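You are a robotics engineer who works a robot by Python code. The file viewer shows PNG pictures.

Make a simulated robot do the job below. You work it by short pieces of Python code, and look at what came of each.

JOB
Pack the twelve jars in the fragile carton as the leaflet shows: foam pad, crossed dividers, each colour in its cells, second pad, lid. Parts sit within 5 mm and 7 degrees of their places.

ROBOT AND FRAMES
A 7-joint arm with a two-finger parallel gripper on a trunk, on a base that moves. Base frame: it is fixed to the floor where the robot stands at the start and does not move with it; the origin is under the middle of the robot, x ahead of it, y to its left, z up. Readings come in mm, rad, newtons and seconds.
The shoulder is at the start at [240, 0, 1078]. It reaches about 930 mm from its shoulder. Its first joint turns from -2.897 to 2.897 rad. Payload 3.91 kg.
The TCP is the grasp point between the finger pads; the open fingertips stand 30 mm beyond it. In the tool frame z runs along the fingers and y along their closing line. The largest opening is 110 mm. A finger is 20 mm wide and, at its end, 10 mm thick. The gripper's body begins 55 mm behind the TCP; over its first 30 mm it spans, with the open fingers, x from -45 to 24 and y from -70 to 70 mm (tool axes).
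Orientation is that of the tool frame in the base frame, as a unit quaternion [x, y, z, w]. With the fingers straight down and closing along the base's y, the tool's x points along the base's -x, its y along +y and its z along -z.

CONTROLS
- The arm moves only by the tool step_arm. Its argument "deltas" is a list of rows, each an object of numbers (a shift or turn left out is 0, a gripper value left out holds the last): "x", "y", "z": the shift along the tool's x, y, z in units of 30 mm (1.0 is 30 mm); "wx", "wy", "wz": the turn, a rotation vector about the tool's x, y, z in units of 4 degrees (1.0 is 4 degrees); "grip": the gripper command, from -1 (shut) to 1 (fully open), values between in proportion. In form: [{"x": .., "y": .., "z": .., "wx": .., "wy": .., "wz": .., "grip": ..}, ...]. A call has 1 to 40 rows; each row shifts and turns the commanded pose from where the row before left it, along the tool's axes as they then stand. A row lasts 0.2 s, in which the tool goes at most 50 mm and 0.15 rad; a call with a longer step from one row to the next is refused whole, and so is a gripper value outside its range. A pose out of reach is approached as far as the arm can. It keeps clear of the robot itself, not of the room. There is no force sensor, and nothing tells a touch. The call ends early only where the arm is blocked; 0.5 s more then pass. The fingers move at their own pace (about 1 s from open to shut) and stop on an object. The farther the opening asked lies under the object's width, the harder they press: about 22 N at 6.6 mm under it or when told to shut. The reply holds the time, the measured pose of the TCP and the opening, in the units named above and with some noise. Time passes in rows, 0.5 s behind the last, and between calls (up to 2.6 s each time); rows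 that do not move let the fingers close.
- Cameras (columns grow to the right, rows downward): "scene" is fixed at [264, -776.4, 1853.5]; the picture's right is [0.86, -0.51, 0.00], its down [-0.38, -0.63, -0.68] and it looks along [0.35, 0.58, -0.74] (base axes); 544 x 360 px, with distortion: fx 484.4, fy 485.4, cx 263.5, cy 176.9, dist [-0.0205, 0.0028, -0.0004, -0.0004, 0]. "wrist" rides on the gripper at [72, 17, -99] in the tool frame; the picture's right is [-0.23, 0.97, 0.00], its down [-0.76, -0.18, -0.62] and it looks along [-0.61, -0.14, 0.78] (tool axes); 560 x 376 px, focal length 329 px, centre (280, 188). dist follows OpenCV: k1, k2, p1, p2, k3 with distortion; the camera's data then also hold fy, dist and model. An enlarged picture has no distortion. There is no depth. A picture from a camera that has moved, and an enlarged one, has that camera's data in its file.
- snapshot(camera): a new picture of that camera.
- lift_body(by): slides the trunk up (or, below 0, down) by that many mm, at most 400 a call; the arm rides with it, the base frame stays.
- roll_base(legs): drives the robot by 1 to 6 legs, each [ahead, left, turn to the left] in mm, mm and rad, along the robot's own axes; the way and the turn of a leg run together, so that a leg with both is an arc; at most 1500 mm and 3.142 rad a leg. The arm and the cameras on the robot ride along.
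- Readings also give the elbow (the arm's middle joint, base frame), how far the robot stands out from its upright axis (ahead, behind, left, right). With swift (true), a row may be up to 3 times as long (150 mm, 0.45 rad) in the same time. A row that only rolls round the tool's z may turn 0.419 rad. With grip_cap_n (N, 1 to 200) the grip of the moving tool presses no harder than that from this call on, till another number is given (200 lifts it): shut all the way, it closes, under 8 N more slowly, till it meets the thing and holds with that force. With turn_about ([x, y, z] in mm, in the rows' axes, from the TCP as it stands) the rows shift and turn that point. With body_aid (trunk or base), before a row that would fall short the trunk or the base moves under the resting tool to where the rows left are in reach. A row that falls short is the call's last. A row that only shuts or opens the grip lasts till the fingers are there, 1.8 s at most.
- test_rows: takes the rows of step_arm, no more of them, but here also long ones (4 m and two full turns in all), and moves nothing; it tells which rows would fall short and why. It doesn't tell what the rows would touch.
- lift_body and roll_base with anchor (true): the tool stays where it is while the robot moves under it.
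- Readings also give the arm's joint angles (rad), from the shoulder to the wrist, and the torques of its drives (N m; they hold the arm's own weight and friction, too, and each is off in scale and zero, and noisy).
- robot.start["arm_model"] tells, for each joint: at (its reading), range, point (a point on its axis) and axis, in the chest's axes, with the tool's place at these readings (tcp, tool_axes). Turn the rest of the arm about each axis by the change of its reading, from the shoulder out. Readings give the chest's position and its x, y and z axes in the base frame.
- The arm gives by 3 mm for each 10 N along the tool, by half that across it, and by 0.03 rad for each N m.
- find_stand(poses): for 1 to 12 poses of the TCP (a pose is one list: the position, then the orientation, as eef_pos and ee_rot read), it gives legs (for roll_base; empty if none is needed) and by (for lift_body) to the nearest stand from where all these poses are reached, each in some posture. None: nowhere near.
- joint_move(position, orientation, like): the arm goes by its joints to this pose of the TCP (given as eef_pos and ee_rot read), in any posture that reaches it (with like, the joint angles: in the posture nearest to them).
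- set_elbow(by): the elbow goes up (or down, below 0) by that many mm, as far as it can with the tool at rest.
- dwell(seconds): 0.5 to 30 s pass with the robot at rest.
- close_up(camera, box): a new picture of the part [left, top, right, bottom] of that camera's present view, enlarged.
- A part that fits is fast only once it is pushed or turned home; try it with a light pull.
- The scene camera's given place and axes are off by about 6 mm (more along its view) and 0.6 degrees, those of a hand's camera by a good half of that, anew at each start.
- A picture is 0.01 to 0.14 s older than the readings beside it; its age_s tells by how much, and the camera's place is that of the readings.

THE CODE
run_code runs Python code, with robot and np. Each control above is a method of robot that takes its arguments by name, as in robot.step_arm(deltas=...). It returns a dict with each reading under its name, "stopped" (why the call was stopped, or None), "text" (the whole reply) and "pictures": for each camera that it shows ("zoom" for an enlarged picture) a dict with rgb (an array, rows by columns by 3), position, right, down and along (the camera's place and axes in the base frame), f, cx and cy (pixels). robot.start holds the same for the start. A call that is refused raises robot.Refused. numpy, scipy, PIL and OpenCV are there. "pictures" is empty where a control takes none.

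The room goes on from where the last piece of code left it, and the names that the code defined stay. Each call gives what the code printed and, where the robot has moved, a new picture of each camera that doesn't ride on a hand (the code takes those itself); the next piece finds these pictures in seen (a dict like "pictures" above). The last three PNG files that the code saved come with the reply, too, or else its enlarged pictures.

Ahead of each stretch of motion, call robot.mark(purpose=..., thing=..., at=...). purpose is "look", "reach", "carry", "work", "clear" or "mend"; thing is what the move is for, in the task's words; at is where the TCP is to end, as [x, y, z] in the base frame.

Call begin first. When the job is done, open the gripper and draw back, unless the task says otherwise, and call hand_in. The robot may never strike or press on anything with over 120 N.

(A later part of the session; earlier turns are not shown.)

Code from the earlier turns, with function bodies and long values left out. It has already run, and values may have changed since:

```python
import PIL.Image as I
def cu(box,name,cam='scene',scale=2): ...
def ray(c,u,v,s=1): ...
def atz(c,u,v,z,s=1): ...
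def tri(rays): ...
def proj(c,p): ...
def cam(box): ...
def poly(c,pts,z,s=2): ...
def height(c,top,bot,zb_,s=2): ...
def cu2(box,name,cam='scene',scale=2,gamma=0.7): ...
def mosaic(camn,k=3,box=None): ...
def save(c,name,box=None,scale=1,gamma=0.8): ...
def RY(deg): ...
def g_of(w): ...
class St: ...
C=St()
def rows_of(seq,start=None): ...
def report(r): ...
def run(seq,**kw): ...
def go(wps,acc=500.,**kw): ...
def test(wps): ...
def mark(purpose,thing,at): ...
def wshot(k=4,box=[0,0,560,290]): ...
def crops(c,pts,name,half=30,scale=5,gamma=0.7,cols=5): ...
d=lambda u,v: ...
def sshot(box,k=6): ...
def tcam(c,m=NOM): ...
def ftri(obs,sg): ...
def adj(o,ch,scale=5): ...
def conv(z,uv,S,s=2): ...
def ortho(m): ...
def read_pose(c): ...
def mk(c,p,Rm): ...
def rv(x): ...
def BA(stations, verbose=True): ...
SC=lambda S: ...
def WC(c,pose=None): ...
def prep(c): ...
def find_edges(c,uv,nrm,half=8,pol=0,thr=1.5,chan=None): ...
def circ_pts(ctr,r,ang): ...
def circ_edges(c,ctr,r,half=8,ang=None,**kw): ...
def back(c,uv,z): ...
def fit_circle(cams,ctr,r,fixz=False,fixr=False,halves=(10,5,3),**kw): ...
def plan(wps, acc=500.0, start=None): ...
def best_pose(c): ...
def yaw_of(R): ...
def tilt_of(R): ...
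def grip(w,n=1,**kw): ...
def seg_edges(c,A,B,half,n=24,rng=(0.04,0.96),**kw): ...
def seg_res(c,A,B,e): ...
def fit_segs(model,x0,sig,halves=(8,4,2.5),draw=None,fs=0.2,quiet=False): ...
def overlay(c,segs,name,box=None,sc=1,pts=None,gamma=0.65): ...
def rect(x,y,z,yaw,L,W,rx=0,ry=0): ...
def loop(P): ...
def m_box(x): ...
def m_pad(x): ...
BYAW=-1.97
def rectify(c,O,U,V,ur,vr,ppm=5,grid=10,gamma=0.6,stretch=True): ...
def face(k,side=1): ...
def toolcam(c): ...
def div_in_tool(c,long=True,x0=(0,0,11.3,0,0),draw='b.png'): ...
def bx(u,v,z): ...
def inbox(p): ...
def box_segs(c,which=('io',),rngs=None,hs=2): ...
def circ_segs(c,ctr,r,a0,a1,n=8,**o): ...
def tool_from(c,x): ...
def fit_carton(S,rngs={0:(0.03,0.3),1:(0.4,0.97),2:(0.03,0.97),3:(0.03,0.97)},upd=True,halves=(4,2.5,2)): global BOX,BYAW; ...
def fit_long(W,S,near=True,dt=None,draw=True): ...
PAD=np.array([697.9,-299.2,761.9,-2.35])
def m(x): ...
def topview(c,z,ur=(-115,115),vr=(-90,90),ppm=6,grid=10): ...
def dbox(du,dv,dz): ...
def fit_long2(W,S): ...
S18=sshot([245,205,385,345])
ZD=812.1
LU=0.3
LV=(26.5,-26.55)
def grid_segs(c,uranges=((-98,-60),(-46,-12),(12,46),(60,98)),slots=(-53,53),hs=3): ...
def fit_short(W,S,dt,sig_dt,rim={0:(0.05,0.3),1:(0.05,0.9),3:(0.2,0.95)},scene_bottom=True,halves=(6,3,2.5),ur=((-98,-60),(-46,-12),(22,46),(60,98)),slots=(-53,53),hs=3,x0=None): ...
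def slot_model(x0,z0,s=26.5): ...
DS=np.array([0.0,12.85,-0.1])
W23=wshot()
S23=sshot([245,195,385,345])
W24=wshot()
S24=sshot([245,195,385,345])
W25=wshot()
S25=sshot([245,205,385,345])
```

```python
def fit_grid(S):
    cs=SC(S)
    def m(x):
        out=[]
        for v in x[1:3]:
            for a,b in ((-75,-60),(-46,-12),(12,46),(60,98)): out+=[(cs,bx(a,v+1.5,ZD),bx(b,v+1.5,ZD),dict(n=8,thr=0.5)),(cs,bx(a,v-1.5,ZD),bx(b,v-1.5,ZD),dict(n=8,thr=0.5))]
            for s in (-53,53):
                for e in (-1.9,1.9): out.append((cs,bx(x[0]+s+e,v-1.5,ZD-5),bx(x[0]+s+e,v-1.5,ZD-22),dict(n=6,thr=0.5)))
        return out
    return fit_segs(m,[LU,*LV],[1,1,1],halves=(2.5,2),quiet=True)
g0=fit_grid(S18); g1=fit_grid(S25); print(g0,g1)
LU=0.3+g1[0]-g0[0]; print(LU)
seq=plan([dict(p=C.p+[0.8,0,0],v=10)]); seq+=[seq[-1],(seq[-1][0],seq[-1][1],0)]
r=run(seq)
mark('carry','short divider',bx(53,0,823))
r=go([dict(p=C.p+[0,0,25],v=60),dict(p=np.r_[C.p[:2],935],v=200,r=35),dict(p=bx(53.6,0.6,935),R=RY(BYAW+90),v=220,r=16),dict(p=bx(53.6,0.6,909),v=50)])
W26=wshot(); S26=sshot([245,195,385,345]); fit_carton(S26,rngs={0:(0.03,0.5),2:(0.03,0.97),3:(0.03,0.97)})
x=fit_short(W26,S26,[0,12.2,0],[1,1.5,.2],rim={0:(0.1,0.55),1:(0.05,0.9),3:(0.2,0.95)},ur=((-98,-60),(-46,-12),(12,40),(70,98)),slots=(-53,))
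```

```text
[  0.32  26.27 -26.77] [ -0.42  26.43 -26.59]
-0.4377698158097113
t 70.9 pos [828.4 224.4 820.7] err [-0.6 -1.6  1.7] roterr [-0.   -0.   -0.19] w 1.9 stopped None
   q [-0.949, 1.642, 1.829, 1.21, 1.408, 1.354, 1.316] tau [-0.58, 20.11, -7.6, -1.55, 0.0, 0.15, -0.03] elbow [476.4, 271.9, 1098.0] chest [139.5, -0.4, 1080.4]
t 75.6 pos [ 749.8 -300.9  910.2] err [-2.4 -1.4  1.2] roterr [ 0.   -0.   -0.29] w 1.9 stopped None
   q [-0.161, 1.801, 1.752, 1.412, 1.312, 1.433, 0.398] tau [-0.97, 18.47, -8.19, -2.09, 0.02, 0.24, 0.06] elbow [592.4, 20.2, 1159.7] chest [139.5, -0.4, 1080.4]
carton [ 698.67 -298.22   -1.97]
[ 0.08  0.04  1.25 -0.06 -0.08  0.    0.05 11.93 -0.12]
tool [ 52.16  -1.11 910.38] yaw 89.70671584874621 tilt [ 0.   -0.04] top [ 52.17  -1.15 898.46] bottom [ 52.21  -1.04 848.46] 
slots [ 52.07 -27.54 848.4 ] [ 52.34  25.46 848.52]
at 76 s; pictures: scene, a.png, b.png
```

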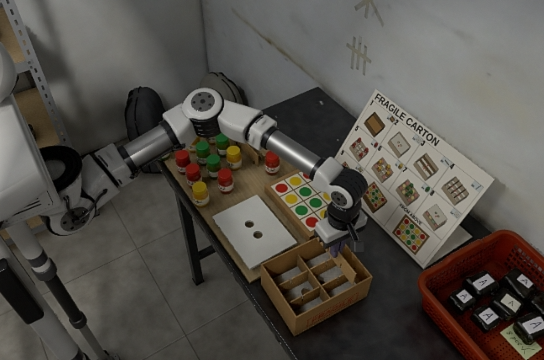

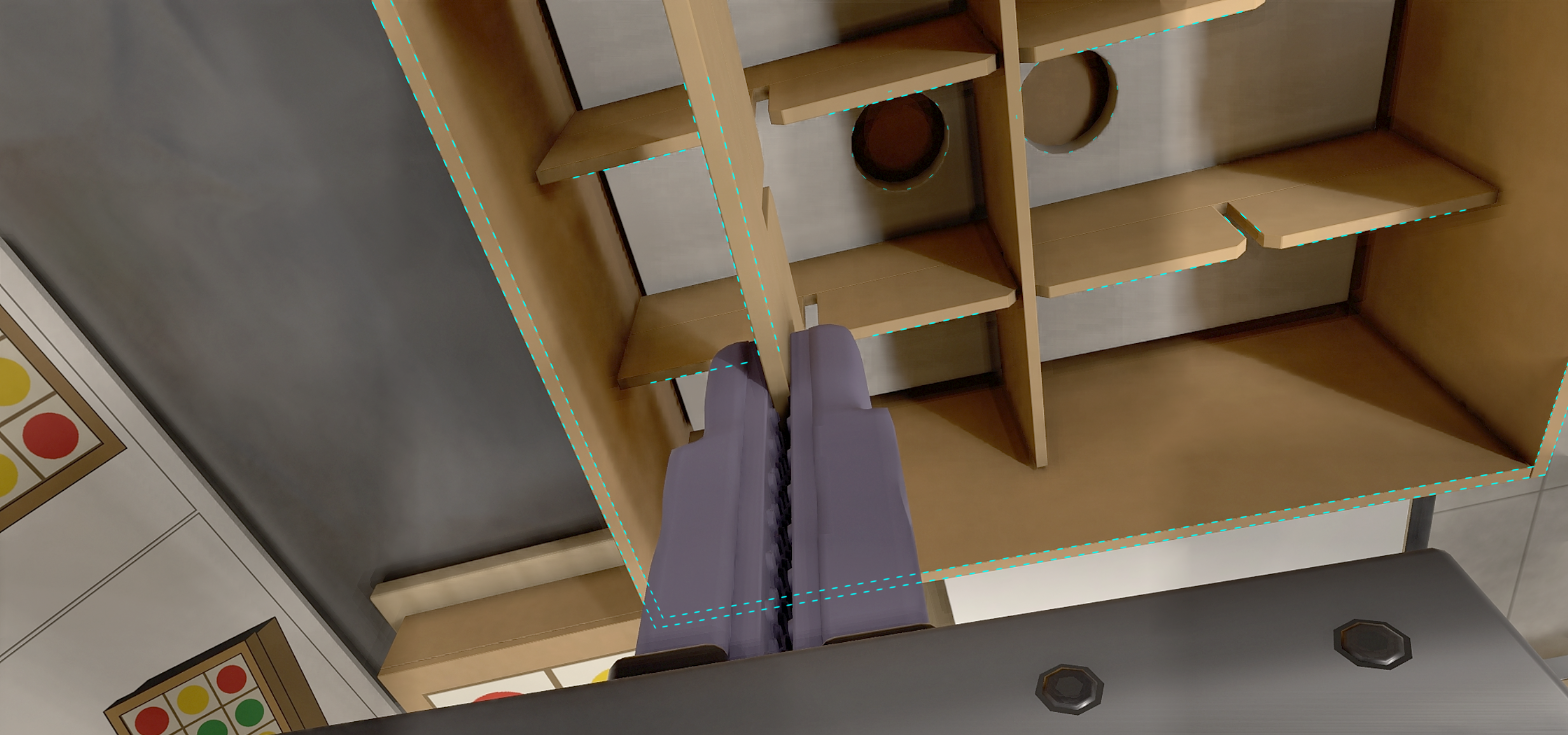

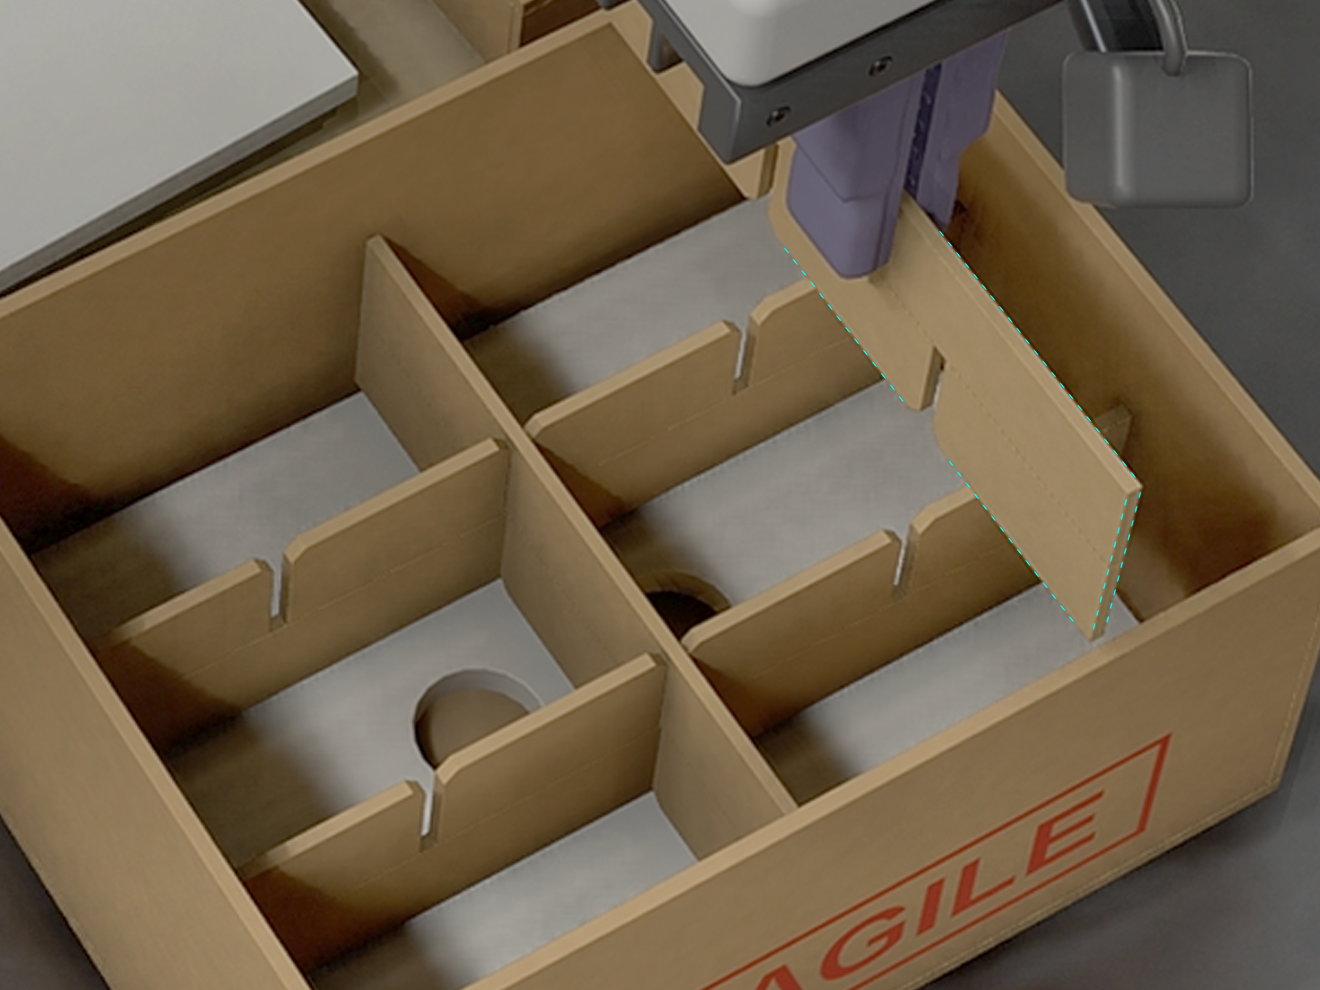

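```python
DS=x[6:9].copy(); LV=(26.6,-26.4)
r=go([dict(p=C.p+dbox(0.35,0.9,-1.0),R=rv([0,0,0.25])@C.R,v=5),dict(p=C.p+dbox(0.35,0.9,-8),v=12),dict(p=C.p+dbox(0.35,0.7,-33.5),v=30)],acc=120)
W27=wshot(); S27=sshot([245,195,385,345]); fit_carton(S27,rngs={0:(0.03,0.5),2:(0.03,0.97),3:(0.03,0.97)})
x=fit_short(W27,S27,DS,[.1,.1,.05],rim={1:(0.3,0.9),3:(0.2,0.95)},scene_bottom=False,ur=((-98,-60),(-46,-12),(12,40),(70,98)),slots=(-53,))
```

```text
t 78.1 pos [ 752.3 -299.1  876.3] err [-0.3 -0.3  0.8] roterr [ 0.08  0.08 -0.22] w 1.9 stopped None
   q [-0.157, 1.775, 1.805, 1.417, 1.33, 1.377, 0.387] tau [-1.06, 18.07, -7.98, -2.0, 0.02, 0.22, 0.03] elbow [595.1, 23.1, 1145.0] chest [140.8, 0.1, 1077.3]
carton [ 698.73 -297.95   -1.88]
[-0.68  0.46  0.9  -0.1   0.05  0.09  0.14 12.   -0.13]
tool [ 53.25   0.68 876.94] yaw 90.10908433409224 tilt [-0.03  0.06] top [ 53.24   0.54 864.94] bottom [ 53.18   0.63 814.94] 
slots [ 53.23 -25.87 814.89] [ 53.13  27.13 814.99]
at 78 s; pictures: scene, a.png, b.png
```

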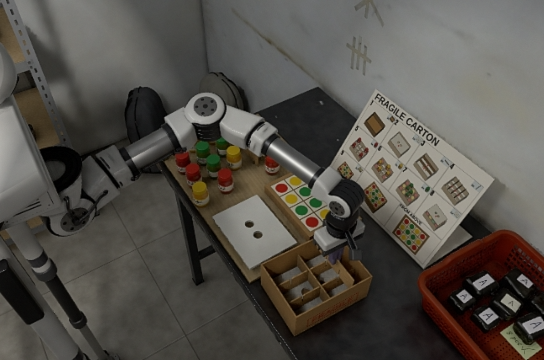

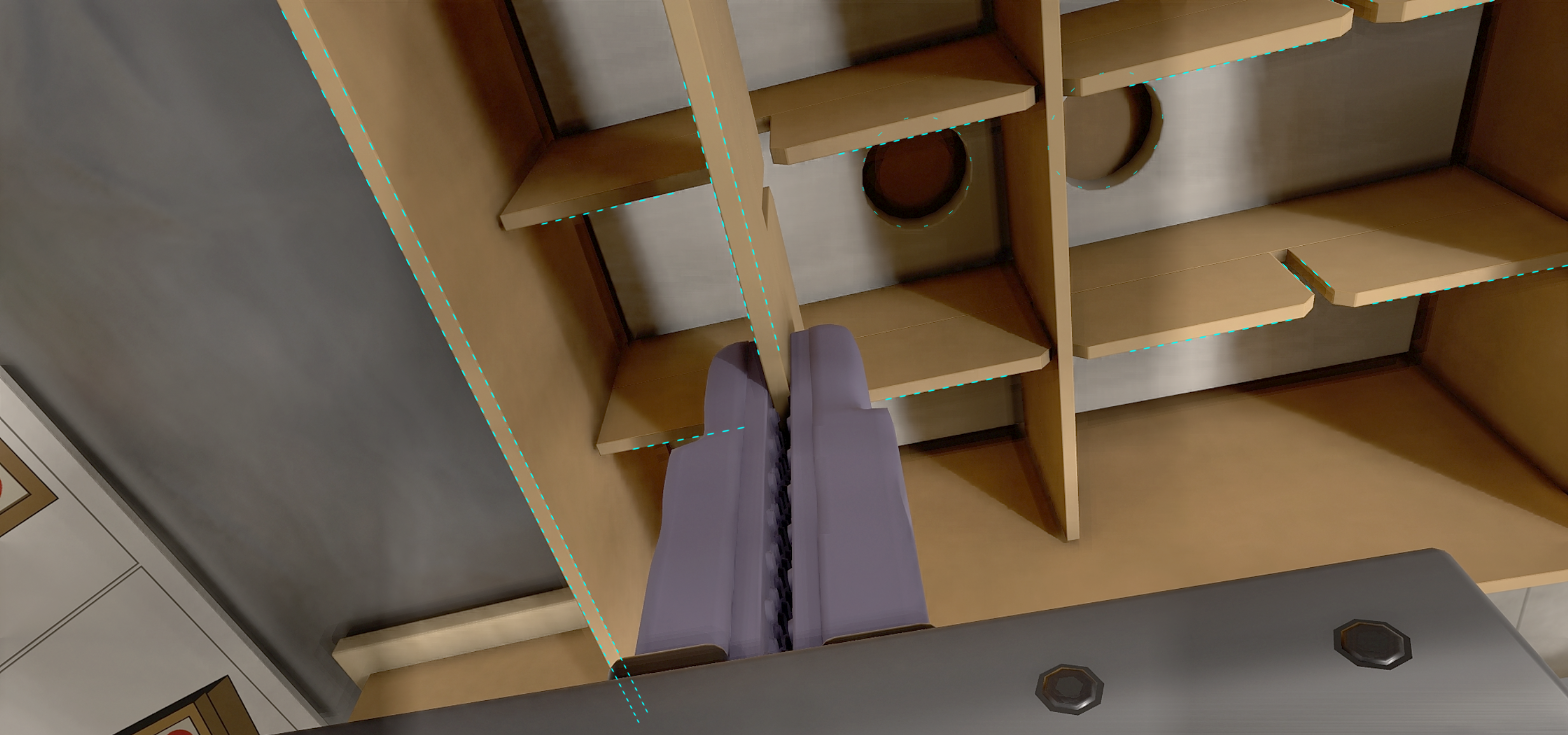

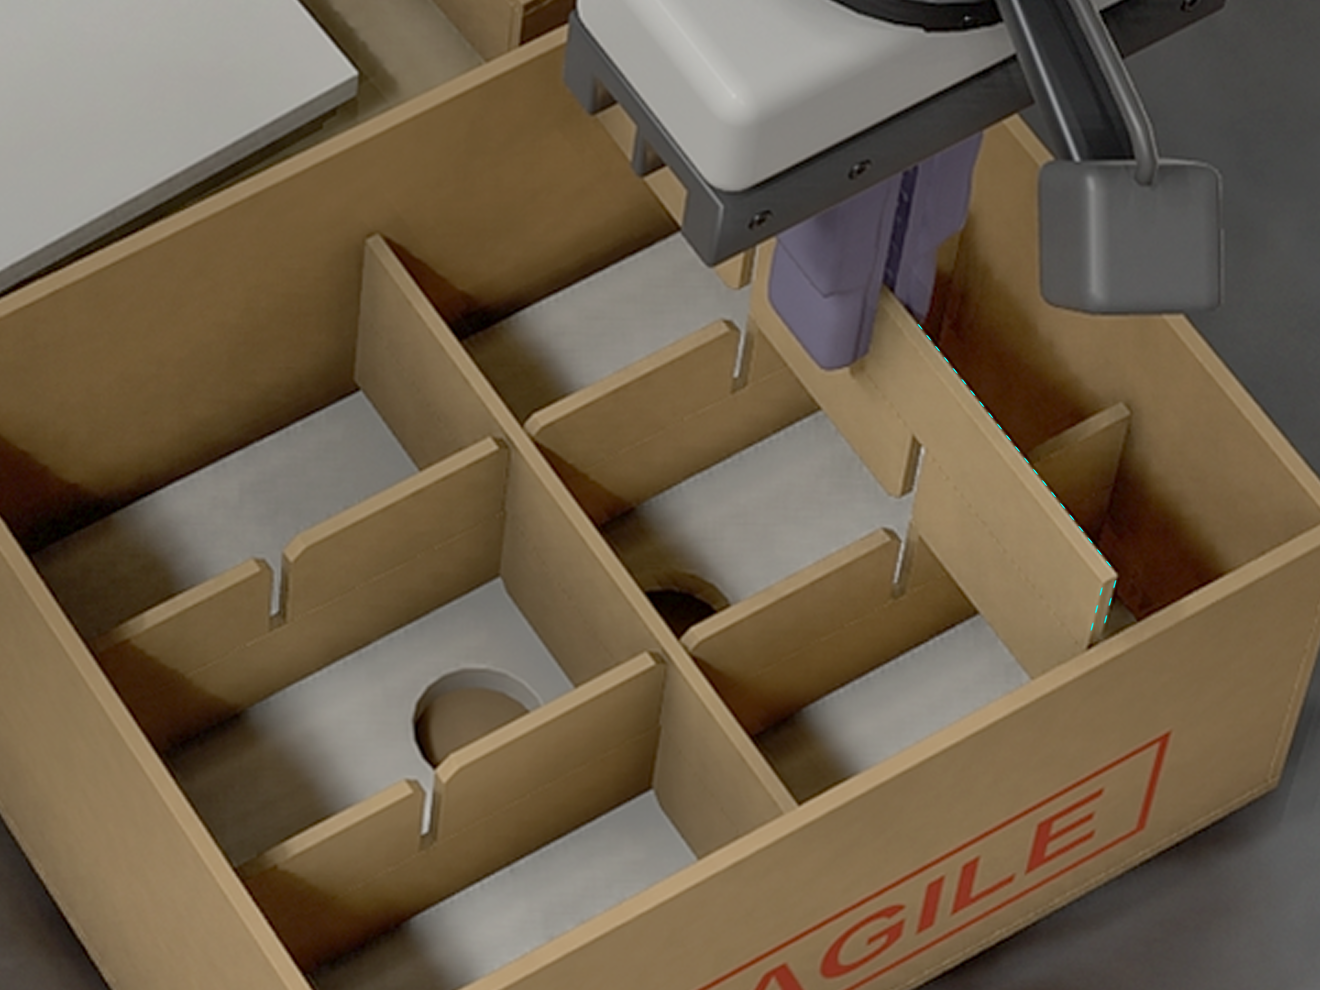

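```python
PAD[:2]+=[0.06,0.25]; PAD[3]+=0.09
r=go([dict(p=C.p+dbox(-0.4,-0.55,-2.5),v=8),dict(p=C.p+dbox(-0.4,-0.6,-53.6),v=20)],acc=100)
W28=wshot(); S28=sshot([245,195,385,345]); fit_carton(S28,rngs={0:(0.03,0.5),2:(0.03,0.97),3:(0.03,0.97)})
x=fit_short(W28,S28,DS,[.1,.5,.05],rim={1:(0.3,0.7)},scene_bottom=False,ur=((-46,-12),(12,36),(76,98)),slots=())
```

```text
t 81.5 pos [ 749.7 -299.7  822.8] err [-2.5 -0.3  0.9] roterr [ 0.08  0.08 -0.22] w 1.9 stopped None
   q [-0.141, 1.702, 1.861, 1.408, 1.388, 1.309, 0.379] tau [-0.96, 18.48, -8.15, -1.37, -0.06, 0.23, 0.04] elbow [598.6, 16.7, 1115.3] chest [140.8, 0.1, 1077.3]
carton [ 698.73 -297.95   -1.88]
[ 0.4  -0.03  0.41 -0.04  0.03  0.11  0.06 11.83 -0.12]
tool [ 52.81   0.28 823.81] yaw 90.1590922427437 tilt [0.04 0.07] top [ 52.79   0.23 811.97] bottom [ 52.73   0.37 761.97] 
slots [ 52.8  -26.13 761.9 ] [ 52.65  26.87 762.05]
at 82 s; pictures: scene, a.png, b.png
```

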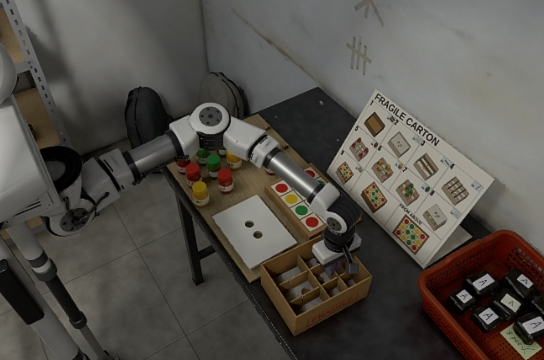

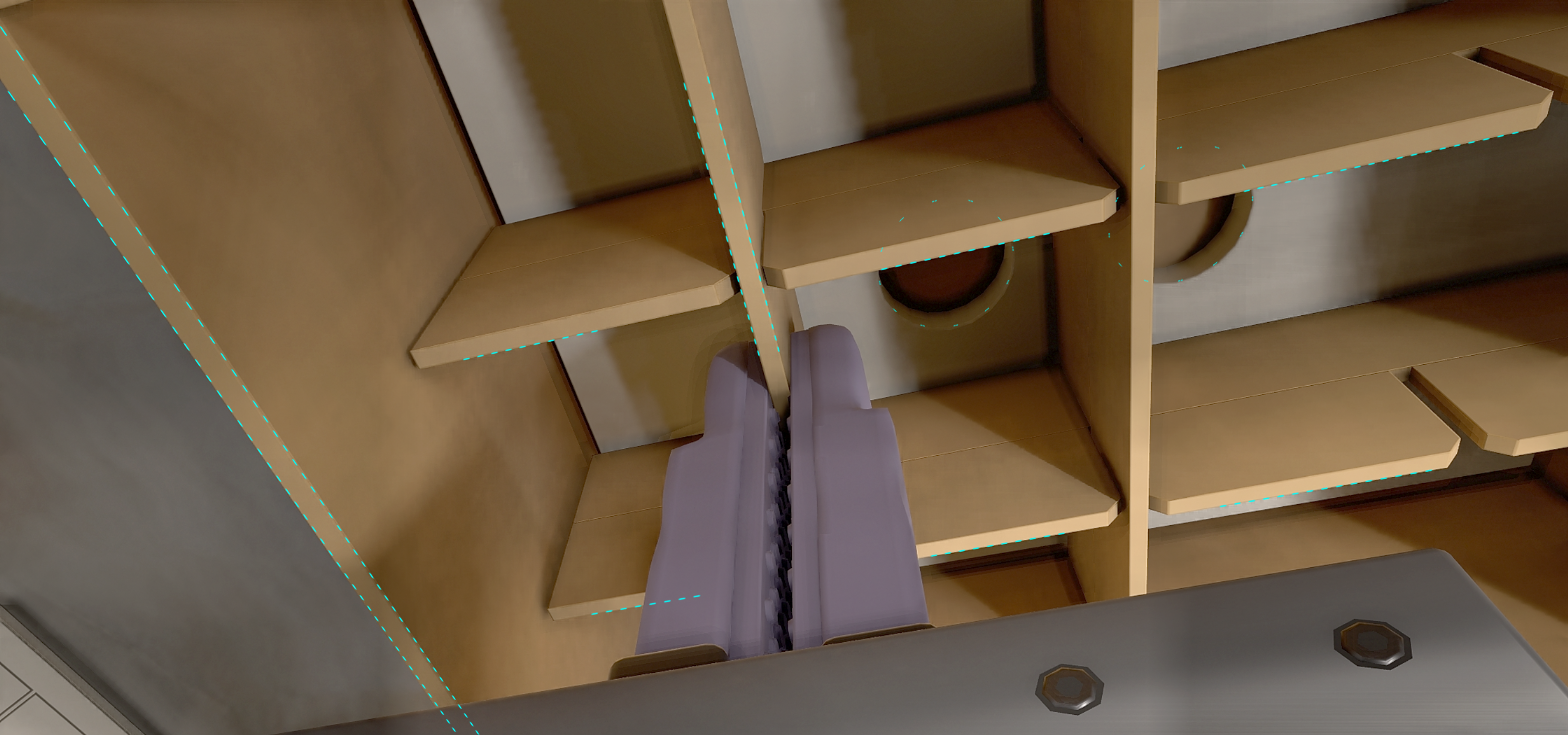

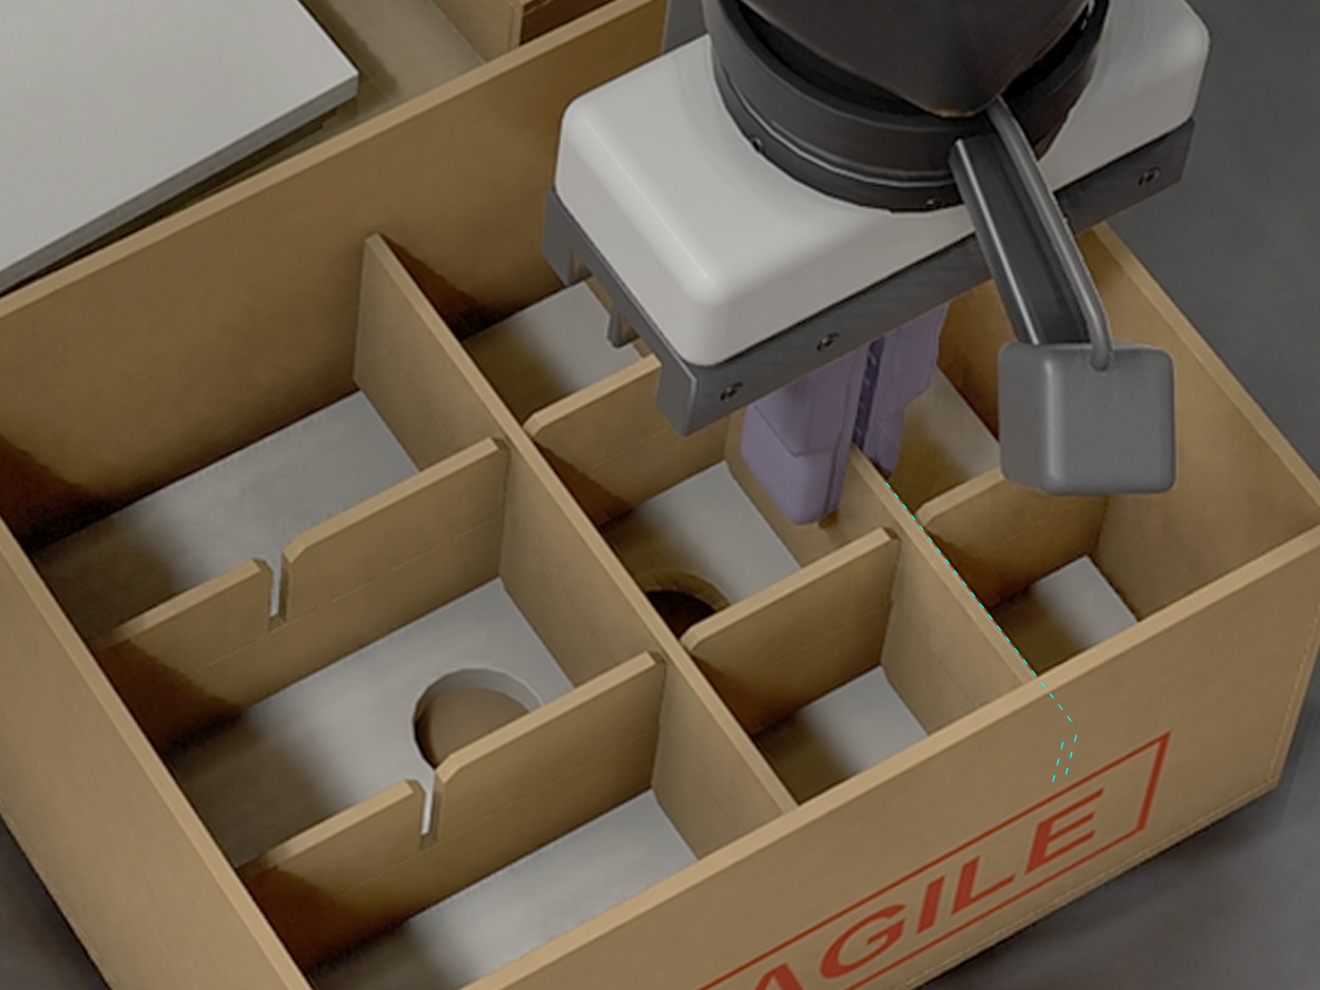

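```python
mark('clear','short divider',C.p+[0,0,90])
r=grip(18)
mark('reach','short divider',[799,225,819])
r=go([dict(p=C.p+[0,0,28],v=80),dict(p=np.r_[C.p[:2],915],v=200,r=24),dict(p=[798.7,225.2,910],R=RY(91.4),v=230,r=28),dict(p=[798.7,225.2,819],v=90)])
W29=wshot(); save(W29,'a.png',None,0.7)
I.fromarray(rectify(toolcam(W29),[0,0,11.9],[-1,0,0],[0,-1,0],(-70,20),(-35,25),12)).save('b.png')
S29=sshot([245,205,385,345]); save(S29,'c.png',None,1.4,0.7); fit_carton(S29)
```

```text
t 82.3 pos [ 749.6 -299.6  822.7] err [-2.6 -0.2  0.8] roterr [ 0.08  0.08 -0.22] w 18.1 stopped None
   q [-0.143, 1.702, 1.861, 1.408, 1.388, 1.309, 0.379] tau [-0.56, 18.75, -8.1, -1.6, -0.02, 0.26, 0.0] elbow [598.6, 16.7, 1115.3] chest [140.8, 0.1, 1077.3]
t 87.2 pos [797.5 224.5 820. ] err [-1.2 -0.7  1. ] roterr [ 0.   -0.16 -0.19] w 18.1 stopped None
   q [-1.04, 1.667, 1.833, 1.363, 1.417, 1.337, 1.258] tau [-1.08, 19.1, -8.02, -1.11, 0.03, 0.19, -0.02] elbow [449.8, 297.9, 1105.5] chest [140.7, 0.1, 1077.3]
carton [ 698.73 -297.96   -1.89]
at 87 s; pictures: scene, a.png, b.png, c.png
```

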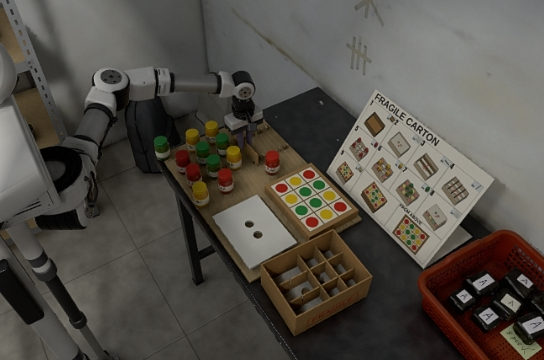

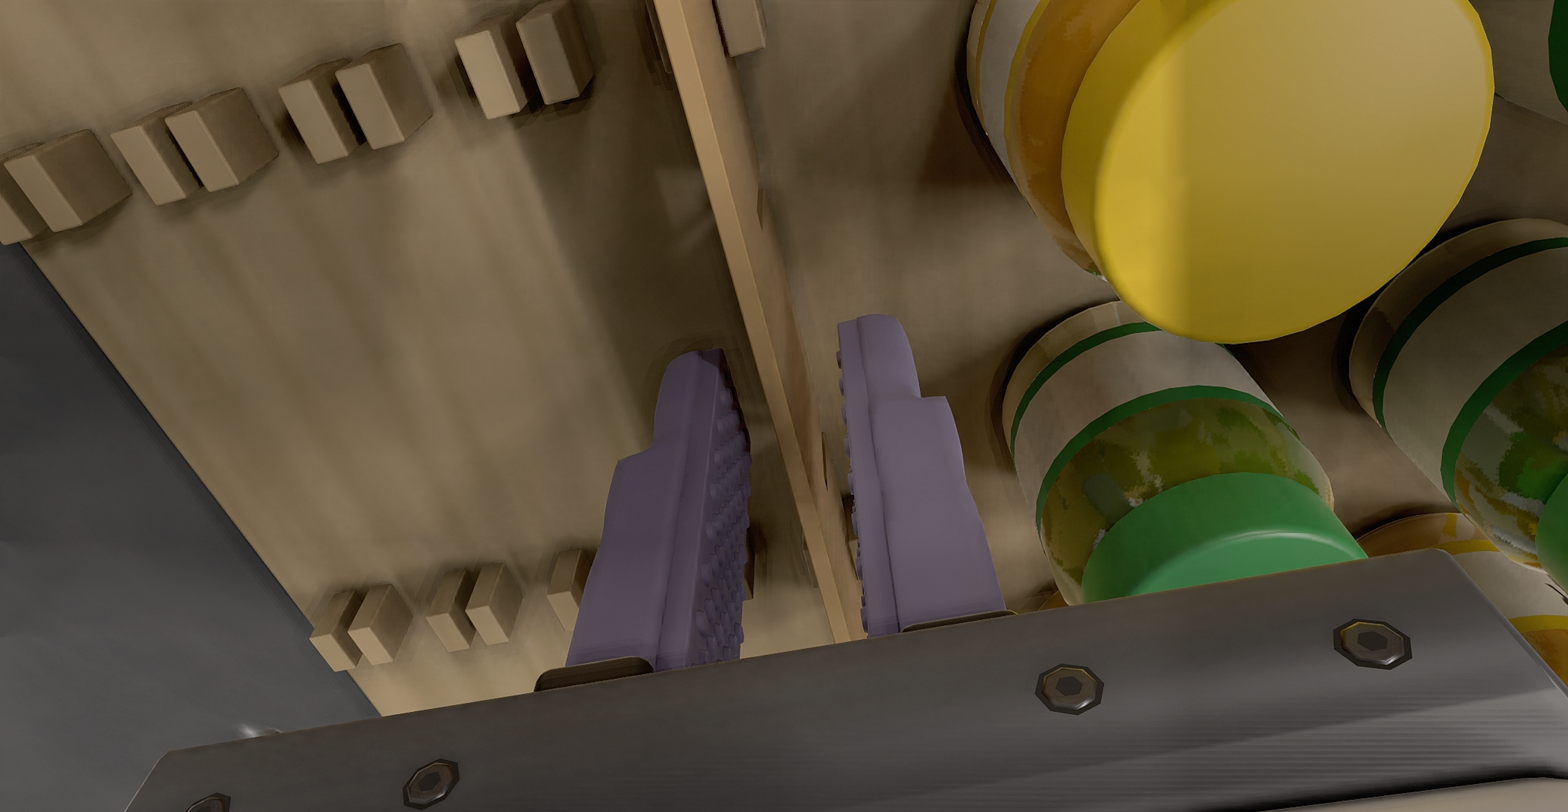

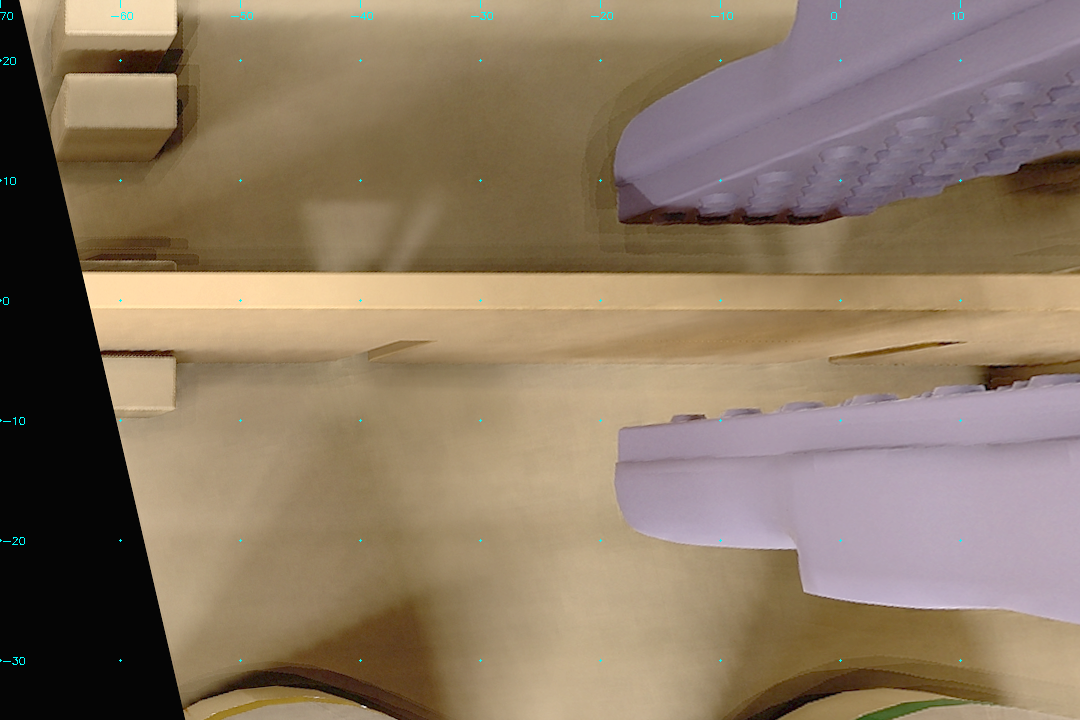

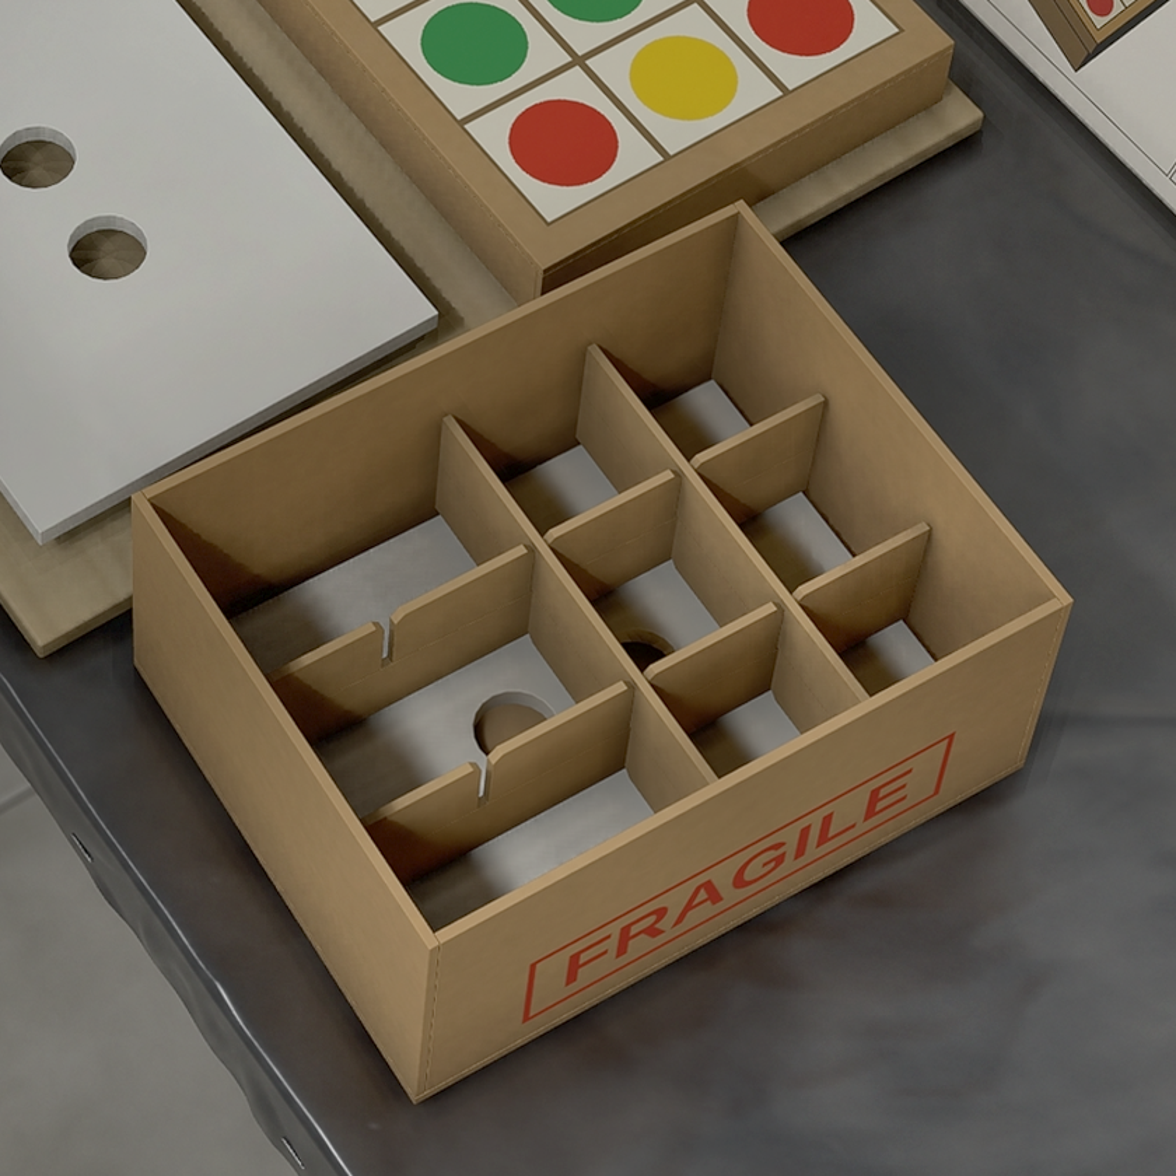

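```python
seq=plan([dict(p=C.p+[0.8,0,0],v=10)]); seq+=[seq[-1],(seq[-1][0],seq[-1][1],0)]
r=run(seq)
mark('carry','short divider',bx(-53.4,0,823))
r=go([dict(p=C.p+[0,0,25],v=60),dict(p=np.r_[C.p[:2],938],v=200,r=32),dict(p=bx(-52.6,1.0,935),R=RY(BYAW+90.1),v=220,r=16),dict(p=bx(-52.6,1.0,909),v=50)])
W30=wshot(); S30=sshot([245,195,385,345]); fit_carton(S30,rngs={1:(0.03,0.97),2:(0.03,0.97),3:(0.03,0.6)})
x=fit_short(W30,S30,[0,12,0],[1,1.5,.2],rim={0:(0.4,0.9),1:(0.05,0.6),3:(0.2,0.95)},ur=((-98,-60),(-36,-12),(12,46),(60,98)),slots=())
```

```text
t 88.3 pos [797.4 223.9 821. ] err [-2.1 -1.3  2. ] roterr [ 0.   -0.16 -0.19] w 2.0 stopped None
   q [-1.037, 1.667, 1.833, 1.36, 1.417, 1.337, 1.258] tau [-0.69, 19.18, -7.97, -1.41, -0.01, 0.25, 0.01] elbow [453.2, 291.7, 1103.6] chest [140.8, 0.1, 1077.3]
t 93.1 pos [ 643.9 -293.7  911.1] err [-2.3  1.5  2.1] roterr [0.08 0.08 0.17] w 2.0 stopped None
   q [-0.262, 1.868, 1.71, 1.803, 1.307, 1.375, 0.108] tau [-0.63, 14.75, -7.92, -2.36, 0.07, 0.14, 0.07] elbow [584.1, 58.6, 1179.3] chest [140.8, 0.1, 1077.0]
carton [ 698.75 -297.92   -1.93]
[ 0.11 -0.35  0.75 -0.12 -0.03 -0.01 -0.41 11.8  -0.11]
tool [-54.25   1.59 911.31] yaw 90.20484006427593 tilt [0.01 0.08] top [-54.27   1.99 899.51] bottom [-54.34   2.1  849.51] 
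slots [-54.24 -24.4  849.45] [-54.43  28.6  849.57]
at 93 s; pictures: scene, a.png, b.png
```

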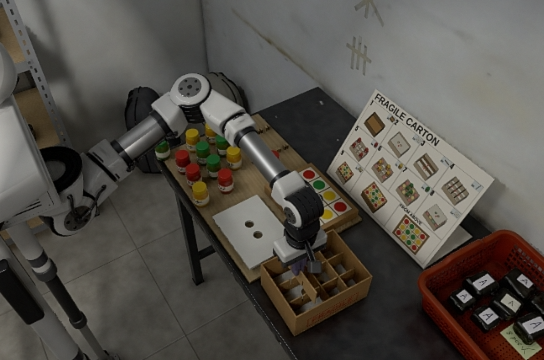

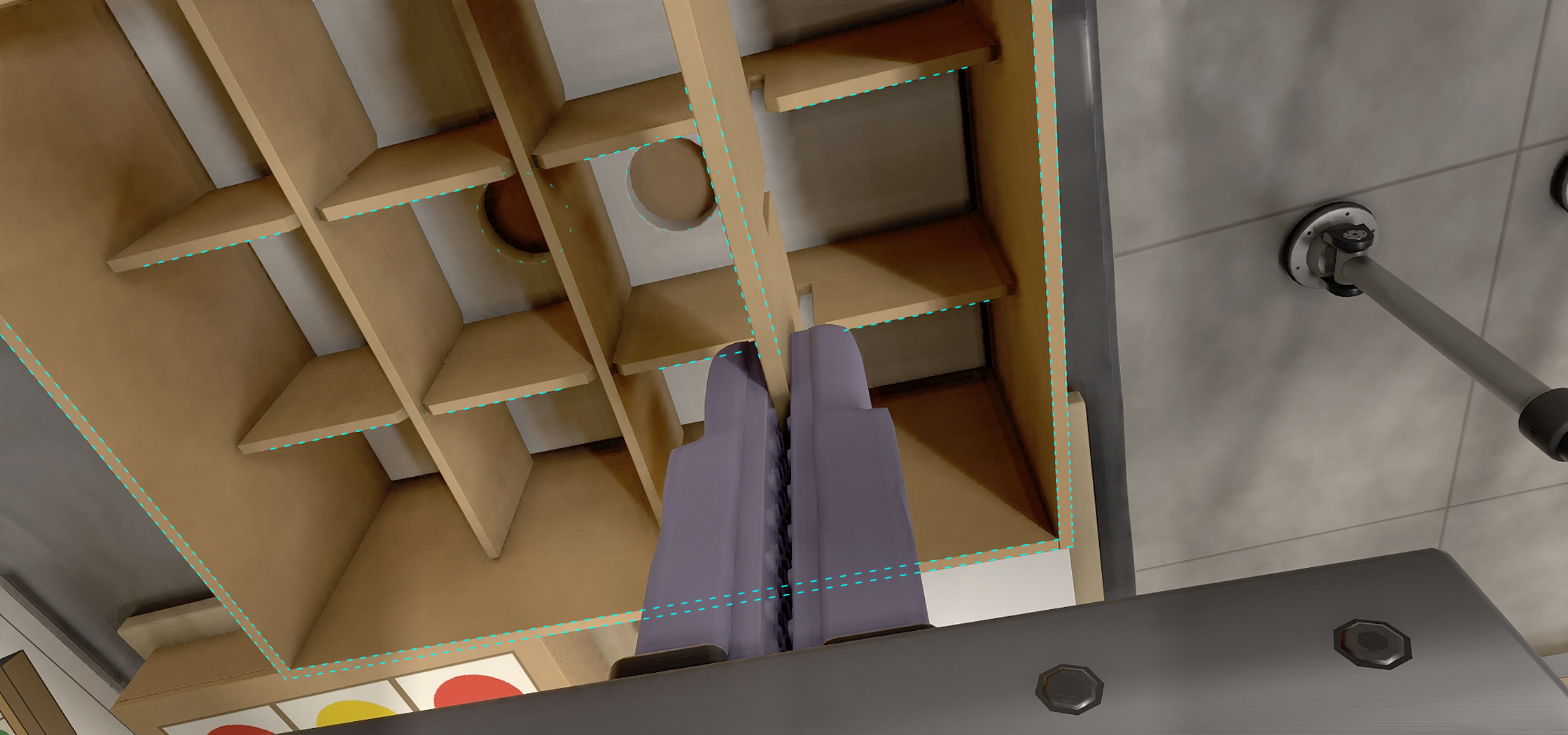

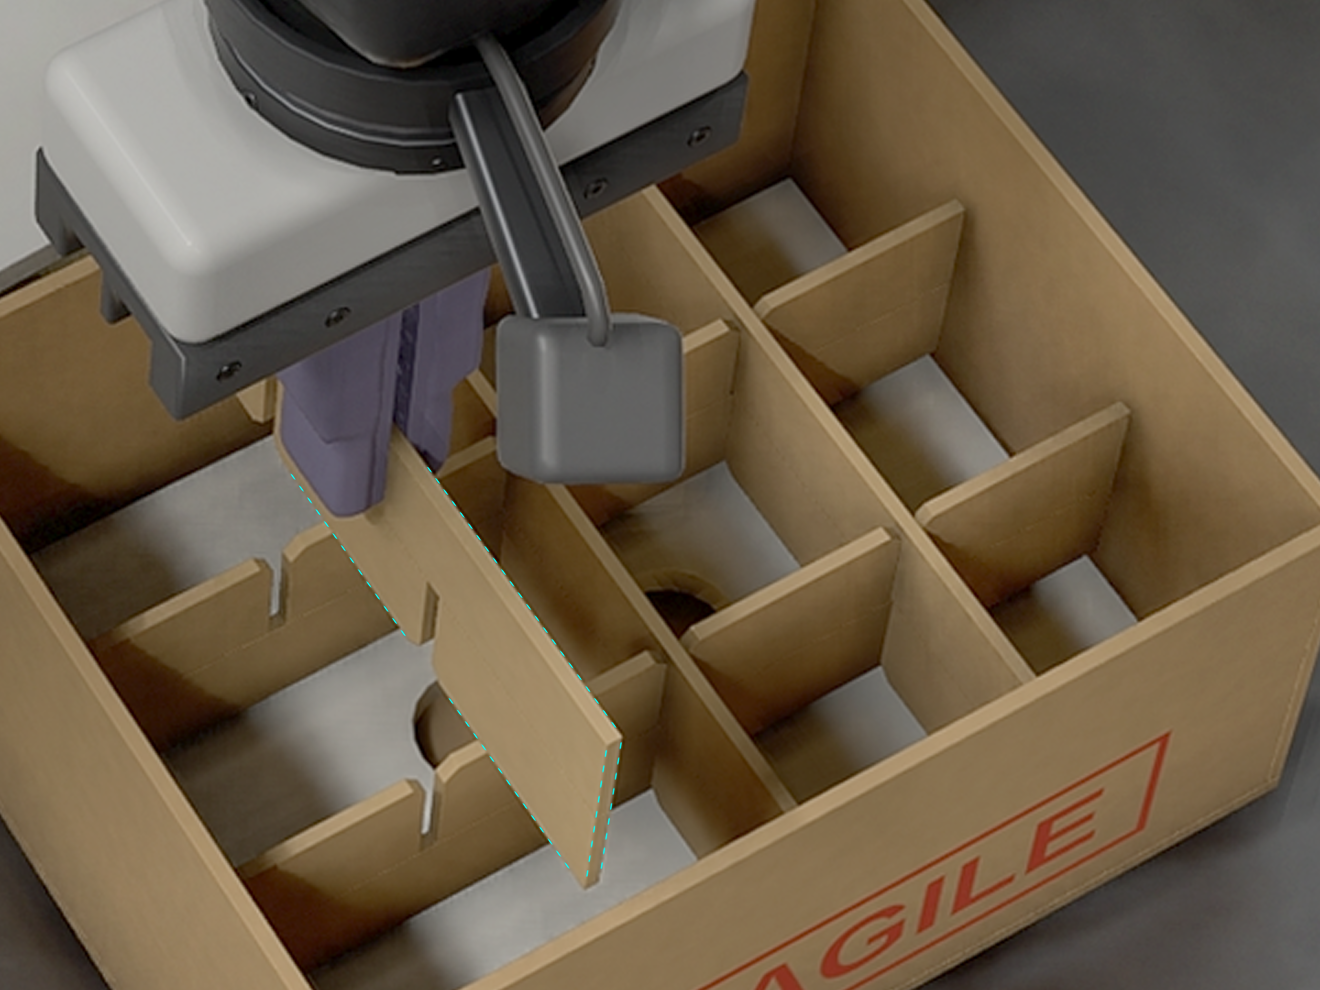

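```python
DS=x[6:9].copy()
r=go([dict(p=C.p+dbox(0.85,-2.1,-2.2),R=rv([0,0,-0.15])@C.R,v=7)])
W31=wshot(); S31=sshot([245,195,385,345])
x=fit_short(W31,S31,DS,[.2,.1,.05],rim={0:(0.4,0.9),1:(0.05,0.6),3:(0.2,0.95)},ur=((-98,-60),(-36,-12),(12,46),(60,98)),slots=())
```

```text
t 94.1 pos [ 644.6 -297.8  908.6] err [-2.4 -0.5  1.8] roterr [ 0.08  0.08 -0.33] w 2.0 stopped None
   q [-0.253, 1.861, 1.716, 1.792, 1.312, 1.374, 0.117] tau [-0.78, 15.42, -8.27, -2.15, 0.05, 0.22, -0.05] elbow [583.3, 53.0, 1177.5] chest [140.9, 0.0, 1076.9]
[-0.    0.54  0.16 -0.08 -0.03 -0.01 -0.48 11.8  -0.12]
tool [-53.15  -1.41 908.5 ] yaw 89.6911530742035 tilt [0.02 0.1 ] top [-53.17  -0.93 896.7 ] bottom [-53.26  -0.8  846.7 ] 
slots [-53.41 -27.3  846.63] [-53.12  25.7  846.76]
at 94 s; pictures: scene, a.png, b.png
```

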